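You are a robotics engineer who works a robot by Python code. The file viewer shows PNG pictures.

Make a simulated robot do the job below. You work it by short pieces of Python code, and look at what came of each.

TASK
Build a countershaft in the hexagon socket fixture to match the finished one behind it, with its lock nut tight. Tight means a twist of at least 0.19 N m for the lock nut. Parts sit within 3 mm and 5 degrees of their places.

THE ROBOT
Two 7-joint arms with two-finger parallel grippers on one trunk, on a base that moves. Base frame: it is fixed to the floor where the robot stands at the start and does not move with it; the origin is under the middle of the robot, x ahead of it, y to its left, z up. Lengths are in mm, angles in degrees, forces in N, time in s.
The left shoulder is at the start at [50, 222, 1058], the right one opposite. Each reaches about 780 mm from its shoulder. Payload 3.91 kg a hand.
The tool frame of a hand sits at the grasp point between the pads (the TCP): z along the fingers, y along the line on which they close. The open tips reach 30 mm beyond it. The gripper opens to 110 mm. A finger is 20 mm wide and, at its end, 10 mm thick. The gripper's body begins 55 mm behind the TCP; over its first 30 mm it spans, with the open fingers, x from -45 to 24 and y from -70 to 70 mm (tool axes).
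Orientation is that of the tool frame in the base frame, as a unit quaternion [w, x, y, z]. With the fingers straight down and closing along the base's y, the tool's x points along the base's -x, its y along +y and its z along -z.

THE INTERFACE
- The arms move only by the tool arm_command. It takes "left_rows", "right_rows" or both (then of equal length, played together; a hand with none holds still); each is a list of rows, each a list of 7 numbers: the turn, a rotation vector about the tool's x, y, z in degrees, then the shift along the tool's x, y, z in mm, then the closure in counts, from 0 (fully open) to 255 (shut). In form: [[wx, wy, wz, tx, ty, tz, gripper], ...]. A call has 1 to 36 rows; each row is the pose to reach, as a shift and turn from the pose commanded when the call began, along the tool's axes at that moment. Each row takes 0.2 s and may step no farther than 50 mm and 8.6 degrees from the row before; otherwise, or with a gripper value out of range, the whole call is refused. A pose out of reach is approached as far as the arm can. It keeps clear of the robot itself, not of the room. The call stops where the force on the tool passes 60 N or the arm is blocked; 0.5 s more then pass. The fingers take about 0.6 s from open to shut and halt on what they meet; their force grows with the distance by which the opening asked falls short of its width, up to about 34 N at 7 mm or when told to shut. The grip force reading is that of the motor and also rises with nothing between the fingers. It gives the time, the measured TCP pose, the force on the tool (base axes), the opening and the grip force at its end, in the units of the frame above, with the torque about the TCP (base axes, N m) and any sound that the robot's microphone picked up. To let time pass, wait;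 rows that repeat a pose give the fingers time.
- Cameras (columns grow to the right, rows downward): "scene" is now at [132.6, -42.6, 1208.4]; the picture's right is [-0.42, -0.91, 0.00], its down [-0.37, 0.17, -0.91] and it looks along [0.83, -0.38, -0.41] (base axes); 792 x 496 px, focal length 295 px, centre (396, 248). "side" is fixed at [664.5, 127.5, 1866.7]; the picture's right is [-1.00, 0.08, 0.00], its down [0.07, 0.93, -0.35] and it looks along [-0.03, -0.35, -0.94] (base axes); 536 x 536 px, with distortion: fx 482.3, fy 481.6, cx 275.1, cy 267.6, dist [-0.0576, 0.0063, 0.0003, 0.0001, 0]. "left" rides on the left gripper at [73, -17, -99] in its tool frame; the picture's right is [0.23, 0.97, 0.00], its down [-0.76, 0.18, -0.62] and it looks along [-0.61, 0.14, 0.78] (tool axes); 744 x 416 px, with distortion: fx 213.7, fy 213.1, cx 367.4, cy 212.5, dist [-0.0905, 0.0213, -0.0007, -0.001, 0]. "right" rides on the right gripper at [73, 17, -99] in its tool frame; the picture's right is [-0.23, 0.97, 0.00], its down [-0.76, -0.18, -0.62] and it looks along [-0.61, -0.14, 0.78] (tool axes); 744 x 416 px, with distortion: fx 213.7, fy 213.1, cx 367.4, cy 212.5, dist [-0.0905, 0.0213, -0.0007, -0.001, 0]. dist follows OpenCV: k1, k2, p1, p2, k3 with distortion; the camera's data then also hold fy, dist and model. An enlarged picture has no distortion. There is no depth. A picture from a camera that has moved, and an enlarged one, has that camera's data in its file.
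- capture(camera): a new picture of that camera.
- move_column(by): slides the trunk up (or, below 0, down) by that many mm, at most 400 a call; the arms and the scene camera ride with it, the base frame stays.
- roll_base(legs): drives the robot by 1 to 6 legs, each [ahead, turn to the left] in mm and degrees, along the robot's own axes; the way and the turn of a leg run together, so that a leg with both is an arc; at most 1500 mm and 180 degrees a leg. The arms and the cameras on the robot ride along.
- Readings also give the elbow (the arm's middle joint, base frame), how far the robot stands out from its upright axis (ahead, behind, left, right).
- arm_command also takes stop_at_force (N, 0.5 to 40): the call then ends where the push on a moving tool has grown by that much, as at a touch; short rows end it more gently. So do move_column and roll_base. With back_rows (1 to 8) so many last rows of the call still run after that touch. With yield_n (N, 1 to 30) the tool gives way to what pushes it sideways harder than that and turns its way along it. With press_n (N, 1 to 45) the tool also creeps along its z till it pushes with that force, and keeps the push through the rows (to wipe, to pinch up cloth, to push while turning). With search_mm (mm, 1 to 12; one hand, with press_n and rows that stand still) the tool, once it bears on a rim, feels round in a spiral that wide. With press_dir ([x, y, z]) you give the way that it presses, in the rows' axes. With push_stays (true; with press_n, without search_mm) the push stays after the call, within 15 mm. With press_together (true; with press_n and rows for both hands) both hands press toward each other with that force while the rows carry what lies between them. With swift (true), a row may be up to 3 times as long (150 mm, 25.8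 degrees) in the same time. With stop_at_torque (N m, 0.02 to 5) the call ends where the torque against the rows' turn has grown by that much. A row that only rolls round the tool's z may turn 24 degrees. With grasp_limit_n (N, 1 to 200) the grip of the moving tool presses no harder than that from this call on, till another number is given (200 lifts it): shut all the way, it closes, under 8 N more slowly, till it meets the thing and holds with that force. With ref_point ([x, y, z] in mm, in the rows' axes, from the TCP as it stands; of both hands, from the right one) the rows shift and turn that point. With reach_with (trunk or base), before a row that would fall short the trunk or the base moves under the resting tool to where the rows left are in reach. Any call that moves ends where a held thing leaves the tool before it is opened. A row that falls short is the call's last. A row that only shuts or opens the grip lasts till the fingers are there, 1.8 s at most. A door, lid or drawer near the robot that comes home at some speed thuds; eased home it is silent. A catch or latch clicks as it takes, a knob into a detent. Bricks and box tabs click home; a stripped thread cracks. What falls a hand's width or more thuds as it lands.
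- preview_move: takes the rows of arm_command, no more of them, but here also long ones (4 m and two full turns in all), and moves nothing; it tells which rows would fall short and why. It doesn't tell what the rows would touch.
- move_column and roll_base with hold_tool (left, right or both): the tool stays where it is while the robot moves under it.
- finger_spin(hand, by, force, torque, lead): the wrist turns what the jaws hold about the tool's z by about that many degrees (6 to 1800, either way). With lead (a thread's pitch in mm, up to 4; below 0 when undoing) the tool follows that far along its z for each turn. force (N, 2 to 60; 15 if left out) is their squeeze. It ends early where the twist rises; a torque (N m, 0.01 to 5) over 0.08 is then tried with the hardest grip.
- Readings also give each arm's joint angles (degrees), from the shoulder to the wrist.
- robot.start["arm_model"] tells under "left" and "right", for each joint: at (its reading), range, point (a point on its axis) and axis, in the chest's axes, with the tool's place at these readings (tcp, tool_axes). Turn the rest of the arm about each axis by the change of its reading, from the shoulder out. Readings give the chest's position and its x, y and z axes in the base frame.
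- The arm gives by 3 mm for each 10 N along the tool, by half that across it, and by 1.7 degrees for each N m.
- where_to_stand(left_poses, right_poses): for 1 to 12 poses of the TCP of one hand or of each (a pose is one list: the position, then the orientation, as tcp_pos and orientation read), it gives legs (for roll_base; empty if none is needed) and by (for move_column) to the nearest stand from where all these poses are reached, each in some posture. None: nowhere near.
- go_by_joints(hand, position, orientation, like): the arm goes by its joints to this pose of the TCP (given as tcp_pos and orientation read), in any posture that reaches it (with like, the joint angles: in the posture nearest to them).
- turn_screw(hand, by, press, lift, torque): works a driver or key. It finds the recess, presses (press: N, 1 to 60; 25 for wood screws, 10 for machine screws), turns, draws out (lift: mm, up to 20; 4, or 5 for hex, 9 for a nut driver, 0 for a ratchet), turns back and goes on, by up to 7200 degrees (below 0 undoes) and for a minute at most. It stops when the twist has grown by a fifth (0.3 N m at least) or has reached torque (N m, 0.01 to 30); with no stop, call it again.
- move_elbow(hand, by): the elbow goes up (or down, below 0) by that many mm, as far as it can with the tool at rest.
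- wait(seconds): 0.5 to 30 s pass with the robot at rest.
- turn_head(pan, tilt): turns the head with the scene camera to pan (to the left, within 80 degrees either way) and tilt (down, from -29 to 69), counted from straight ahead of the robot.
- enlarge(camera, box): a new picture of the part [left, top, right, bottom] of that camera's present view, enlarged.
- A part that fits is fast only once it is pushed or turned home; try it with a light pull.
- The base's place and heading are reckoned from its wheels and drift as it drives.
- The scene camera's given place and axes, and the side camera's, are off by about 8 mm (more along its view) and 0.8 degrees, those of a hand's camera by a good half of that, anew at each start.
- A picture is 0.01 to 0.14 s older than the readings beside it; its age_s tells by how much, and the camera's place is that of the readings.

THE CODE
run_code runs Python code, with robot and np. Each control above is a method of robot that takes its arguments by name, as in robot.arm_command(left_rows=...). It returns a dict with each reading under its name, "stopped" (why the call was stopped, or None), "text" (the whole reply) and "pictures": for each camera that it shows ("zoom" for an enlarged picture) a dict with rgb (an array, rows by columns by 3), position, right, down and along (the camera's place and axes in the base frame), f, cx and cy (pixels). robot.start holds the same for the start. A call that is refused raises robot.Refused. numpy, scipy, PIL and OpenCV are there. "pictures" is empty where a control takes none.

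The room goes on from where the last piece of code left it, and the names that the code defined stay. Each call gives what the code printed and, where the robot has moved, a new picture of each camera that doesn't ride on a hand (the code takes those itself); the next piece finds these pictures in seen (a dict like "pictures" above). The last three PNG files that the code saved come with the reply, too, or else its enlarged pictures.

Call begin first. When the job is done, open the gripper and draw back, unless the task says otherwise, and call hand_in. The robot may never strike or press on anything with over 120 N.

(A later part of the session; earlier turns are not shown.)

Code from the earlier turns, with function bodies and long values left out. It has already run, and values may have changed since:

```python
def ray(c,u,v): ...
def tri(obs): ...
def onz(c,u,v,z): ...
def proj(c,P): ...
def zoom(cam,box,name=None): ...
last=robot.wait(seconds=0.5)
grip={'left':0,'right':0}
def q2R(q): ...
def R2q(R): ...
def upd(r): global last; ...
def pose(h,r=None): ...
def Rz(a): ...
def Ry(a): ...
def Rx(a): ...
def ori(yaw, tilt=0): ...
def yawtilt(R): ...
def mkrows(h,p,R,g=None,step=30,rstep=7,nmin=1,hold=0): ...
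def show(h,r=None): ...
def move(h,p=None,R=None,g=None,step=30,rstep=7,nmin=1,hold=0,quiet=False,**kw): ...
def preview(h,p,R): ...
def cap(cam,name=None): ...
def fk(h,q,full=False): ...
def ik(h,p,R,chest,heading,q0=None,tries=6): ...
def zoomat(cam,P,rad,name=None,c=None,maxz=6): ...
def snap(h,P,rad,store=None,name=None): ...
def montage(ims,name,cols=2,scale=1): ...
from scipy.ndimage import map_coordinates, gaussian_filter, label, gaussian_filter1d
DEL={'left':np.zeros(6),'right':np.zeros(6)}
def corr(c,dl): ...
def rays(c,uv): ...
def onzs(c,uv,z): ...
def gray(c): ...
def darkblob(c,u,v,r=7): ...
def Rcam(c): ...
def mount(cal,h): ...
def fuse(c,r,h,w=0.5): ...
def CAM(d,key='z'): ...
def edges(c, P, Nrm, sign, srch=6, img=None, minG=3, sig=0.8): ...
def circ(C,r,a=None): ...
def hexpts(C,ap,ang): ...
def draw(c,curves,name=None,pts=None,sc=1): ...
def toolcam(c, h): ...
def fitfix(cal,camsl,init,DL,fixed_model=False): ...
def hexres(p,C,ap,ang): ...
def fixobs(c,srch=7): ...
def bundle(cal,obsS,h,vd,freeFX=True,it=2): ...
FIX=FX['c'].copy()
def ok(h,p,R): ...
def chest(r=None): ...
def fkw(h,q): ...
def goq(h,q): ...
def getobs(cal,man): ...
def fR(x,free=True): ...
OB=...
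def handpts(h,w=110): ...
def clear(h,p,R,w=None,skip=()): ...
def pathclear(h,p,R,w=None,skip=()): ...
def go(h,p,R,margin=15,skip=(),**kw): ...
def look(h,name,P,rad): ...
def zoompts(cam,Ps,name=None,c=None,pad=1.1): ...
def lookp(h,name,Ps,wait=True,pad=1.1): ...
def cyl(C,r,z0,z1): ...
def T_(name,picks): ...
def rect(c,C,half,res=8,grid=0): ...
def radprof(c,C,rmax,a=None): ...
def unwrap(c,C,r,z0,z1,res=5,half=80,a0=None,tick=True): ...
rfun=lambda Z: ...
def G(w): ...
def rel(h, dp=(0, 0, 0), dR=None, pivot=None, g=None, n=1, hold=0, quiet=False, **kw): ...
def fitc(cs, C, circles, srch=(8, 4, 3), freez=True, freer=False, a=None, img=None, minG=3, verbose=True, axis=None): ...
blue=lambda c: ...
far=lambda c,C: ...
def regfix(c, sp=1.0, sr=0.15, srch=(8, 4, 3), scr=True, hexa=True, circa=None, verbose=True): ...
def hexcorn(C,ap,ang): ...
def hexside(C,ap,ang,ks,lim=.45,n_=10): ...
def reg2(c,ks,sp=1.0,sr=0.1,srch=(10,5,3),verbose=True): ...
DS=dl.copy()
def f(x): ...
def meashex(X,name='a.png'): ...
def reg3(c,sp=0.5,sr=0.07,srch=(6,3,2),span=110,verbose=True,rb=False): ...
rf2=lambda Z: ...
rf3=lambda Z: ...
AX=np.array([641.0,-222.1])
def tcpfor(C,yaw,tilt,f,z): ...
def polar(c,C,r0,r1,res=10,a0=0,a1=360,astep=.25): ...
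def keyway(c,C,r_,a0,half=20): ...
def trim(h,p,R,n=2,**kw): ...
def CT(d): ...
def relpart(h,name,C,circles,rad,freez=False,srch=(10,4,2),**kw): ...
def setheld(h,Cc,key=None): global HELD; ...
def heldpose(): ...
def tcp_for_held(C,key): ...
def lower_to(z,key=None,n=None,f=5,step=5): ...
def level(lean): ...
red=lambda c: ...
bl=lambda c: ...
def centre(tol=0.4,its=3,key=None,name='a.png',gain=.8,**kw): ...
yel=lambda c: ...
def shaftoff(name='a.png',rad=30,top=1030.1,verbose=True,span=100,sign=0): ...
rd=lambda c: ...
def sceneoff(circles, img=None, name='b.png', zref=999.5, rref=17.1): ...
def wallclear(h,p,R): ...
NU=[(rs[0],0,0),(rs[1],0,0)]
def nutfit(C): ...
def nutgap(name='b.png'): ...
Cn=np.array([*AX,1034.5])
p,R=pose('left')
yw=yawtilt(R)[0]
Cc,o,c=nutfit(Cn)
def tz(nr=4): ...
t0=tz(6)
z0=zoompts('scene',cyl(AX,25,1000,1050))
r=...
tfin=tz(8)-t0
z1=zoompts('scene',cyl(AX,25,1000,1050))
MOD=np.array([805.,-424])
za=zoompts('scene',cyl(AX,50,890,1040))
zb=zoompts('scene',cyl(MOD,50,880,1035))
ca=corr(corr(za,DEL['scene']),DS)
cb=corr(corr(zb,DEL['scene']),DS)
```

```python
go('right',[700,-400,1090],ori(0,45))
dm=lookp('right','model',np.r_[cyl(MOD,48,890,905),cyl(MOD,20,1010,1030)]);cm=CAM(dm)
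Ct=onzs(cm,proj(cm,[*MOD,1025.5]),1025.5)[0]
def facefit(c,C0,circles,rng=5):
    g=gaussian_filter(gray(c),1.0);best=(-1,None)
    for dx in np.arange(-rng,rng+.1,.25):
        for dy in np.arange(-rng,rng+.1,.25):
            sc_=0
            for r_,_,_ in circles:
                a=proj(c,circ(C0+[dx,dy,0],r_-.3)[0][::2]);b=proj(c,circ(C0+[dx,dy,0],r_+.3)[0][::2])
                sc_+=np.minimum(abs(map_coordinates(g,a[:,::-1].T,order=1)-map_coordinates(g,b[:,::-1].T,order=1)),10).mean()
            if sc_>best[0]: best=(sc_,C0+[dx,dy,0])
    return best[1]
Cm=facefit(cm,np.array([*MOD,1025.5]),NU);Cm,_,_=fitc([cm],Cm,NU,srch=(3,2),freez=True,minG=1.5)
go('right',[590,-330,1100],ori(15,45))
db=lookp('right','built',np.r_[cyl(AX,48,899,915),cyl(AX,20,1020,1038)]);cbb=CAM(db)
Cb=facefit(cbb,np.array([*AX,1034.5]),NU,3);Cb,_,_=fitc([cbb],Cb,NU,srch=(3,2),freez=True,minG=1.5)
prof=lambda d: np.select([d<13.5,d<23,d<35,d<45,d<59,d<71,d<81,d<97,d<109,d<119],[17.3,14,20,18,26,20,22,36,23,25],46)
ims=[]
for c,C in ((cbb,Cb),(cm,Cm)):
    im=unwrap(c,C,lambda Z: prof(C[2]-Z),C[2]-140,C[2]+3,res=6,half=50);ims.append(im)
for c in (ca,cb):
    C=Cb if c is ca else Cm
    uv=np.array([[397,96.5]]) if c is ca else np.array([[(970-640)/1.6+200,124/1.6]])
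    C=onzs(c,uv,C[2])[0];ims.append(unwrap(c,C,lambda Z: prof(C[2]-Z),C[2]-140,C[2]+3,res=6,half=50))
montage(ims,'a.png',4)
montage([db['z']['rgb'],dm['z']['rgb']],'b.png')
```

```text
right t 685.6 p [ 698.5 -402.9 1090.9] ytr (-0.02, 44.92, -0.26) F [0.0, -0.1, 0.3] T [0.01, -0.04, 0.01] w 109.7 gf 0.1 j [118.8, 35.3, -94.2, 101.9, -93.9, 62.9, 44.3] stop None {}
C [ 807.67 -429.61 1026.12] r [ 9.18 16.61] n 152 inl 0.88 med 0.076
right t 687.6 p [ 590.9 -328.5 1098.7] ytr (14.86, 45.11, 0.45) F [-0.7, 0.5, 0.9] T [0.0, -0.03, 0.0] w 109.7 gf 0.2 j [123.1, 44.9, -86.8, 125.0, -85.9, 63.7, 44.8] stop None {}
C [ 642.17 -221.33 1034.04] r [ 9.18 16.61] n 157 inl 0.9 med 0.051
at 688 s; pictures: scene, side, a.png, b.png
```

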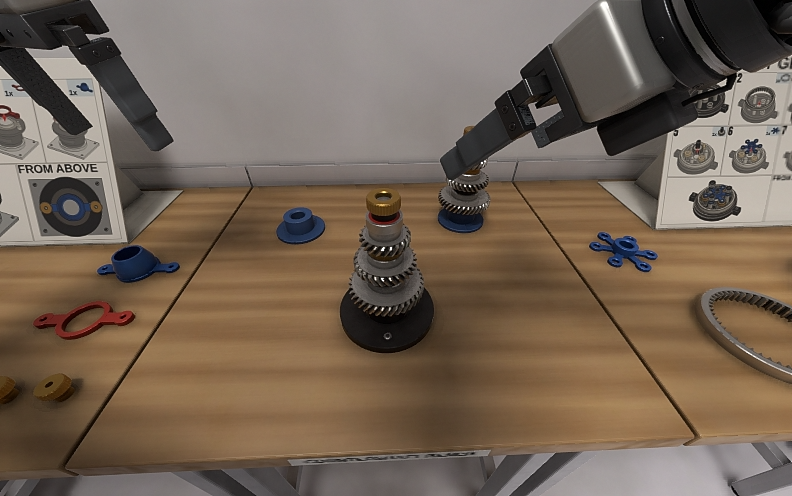

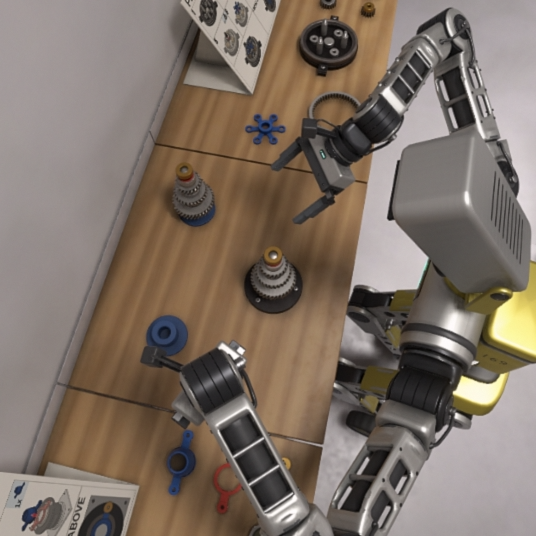

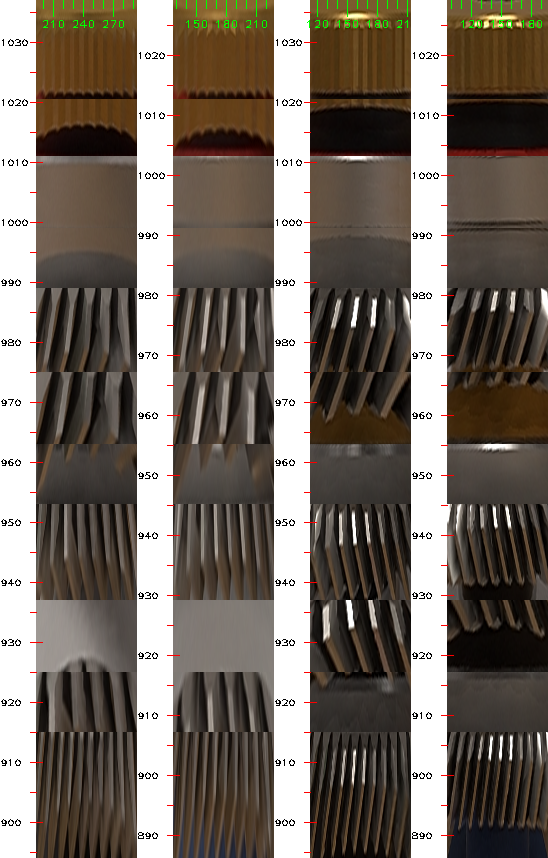

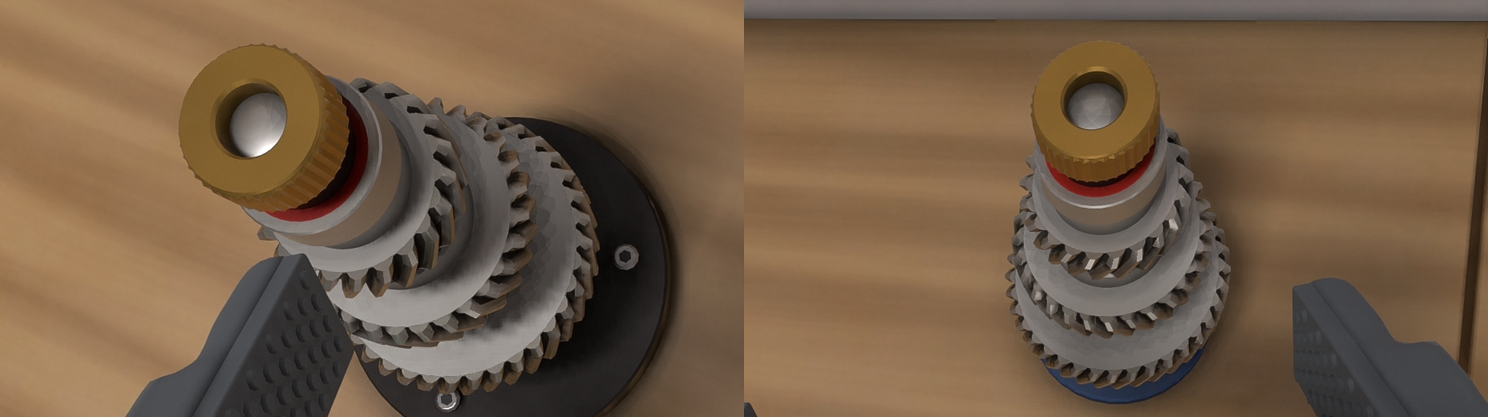

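```python
go('right',[520,-490,1120],ori(0,20))
go('left',[720,70,1120],ori(-40,10))
upd(robot.wait(seconds=2));print(last['left_width'],last['right_width'])
zoom('scene',[200,110,600,360],'a.png');
```

```text
right t 689.8 p [ 519.7 -490.1 1119.6] ytr (0.29, 20.15, -0.3) F [-0.4, 1.2, -0.4] T [-0.01, 0.01, 0.0] w 109.7 gf 0.1 j [127.3, 57.4, -88.4, 107.3, -68.0, 96.1, 25.7] stop None {}
left t 690.9 p [ 719.4   69.4 1119.2] ytr (-39.93, 10.02, 0.02) F [-0.1, 0.1, 0.4] T [-0.01, 0.02, 0.0] w 110.1 gf 0.1 j [158.9, 77.2, -114.6, 110.6, -63.9, 115.2, 26.1] stop None {}
110.1 109.7
at 693 s; pictures: scene, side, a.png
```

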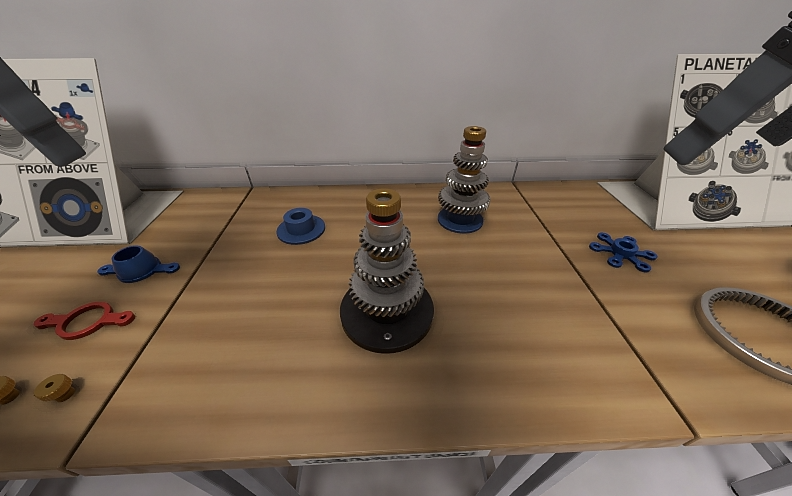

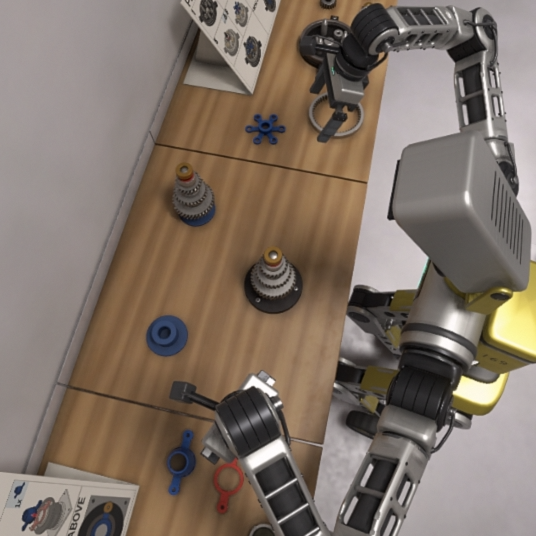

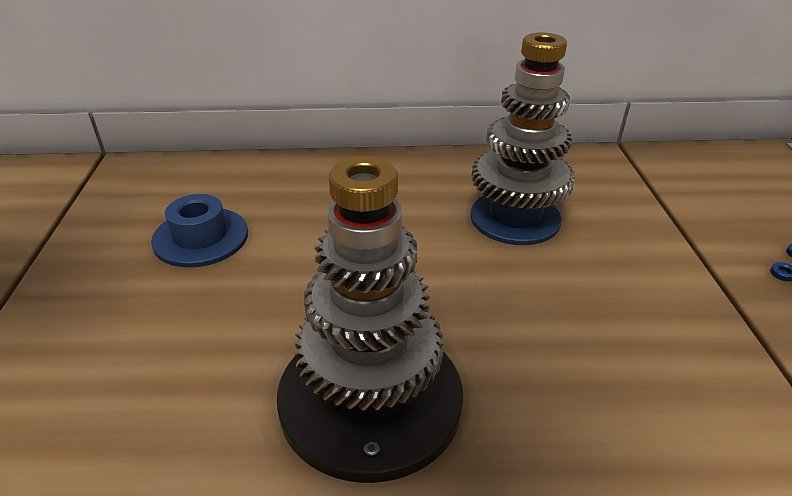

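Request:
hand_in()

```text
Handed in.
```

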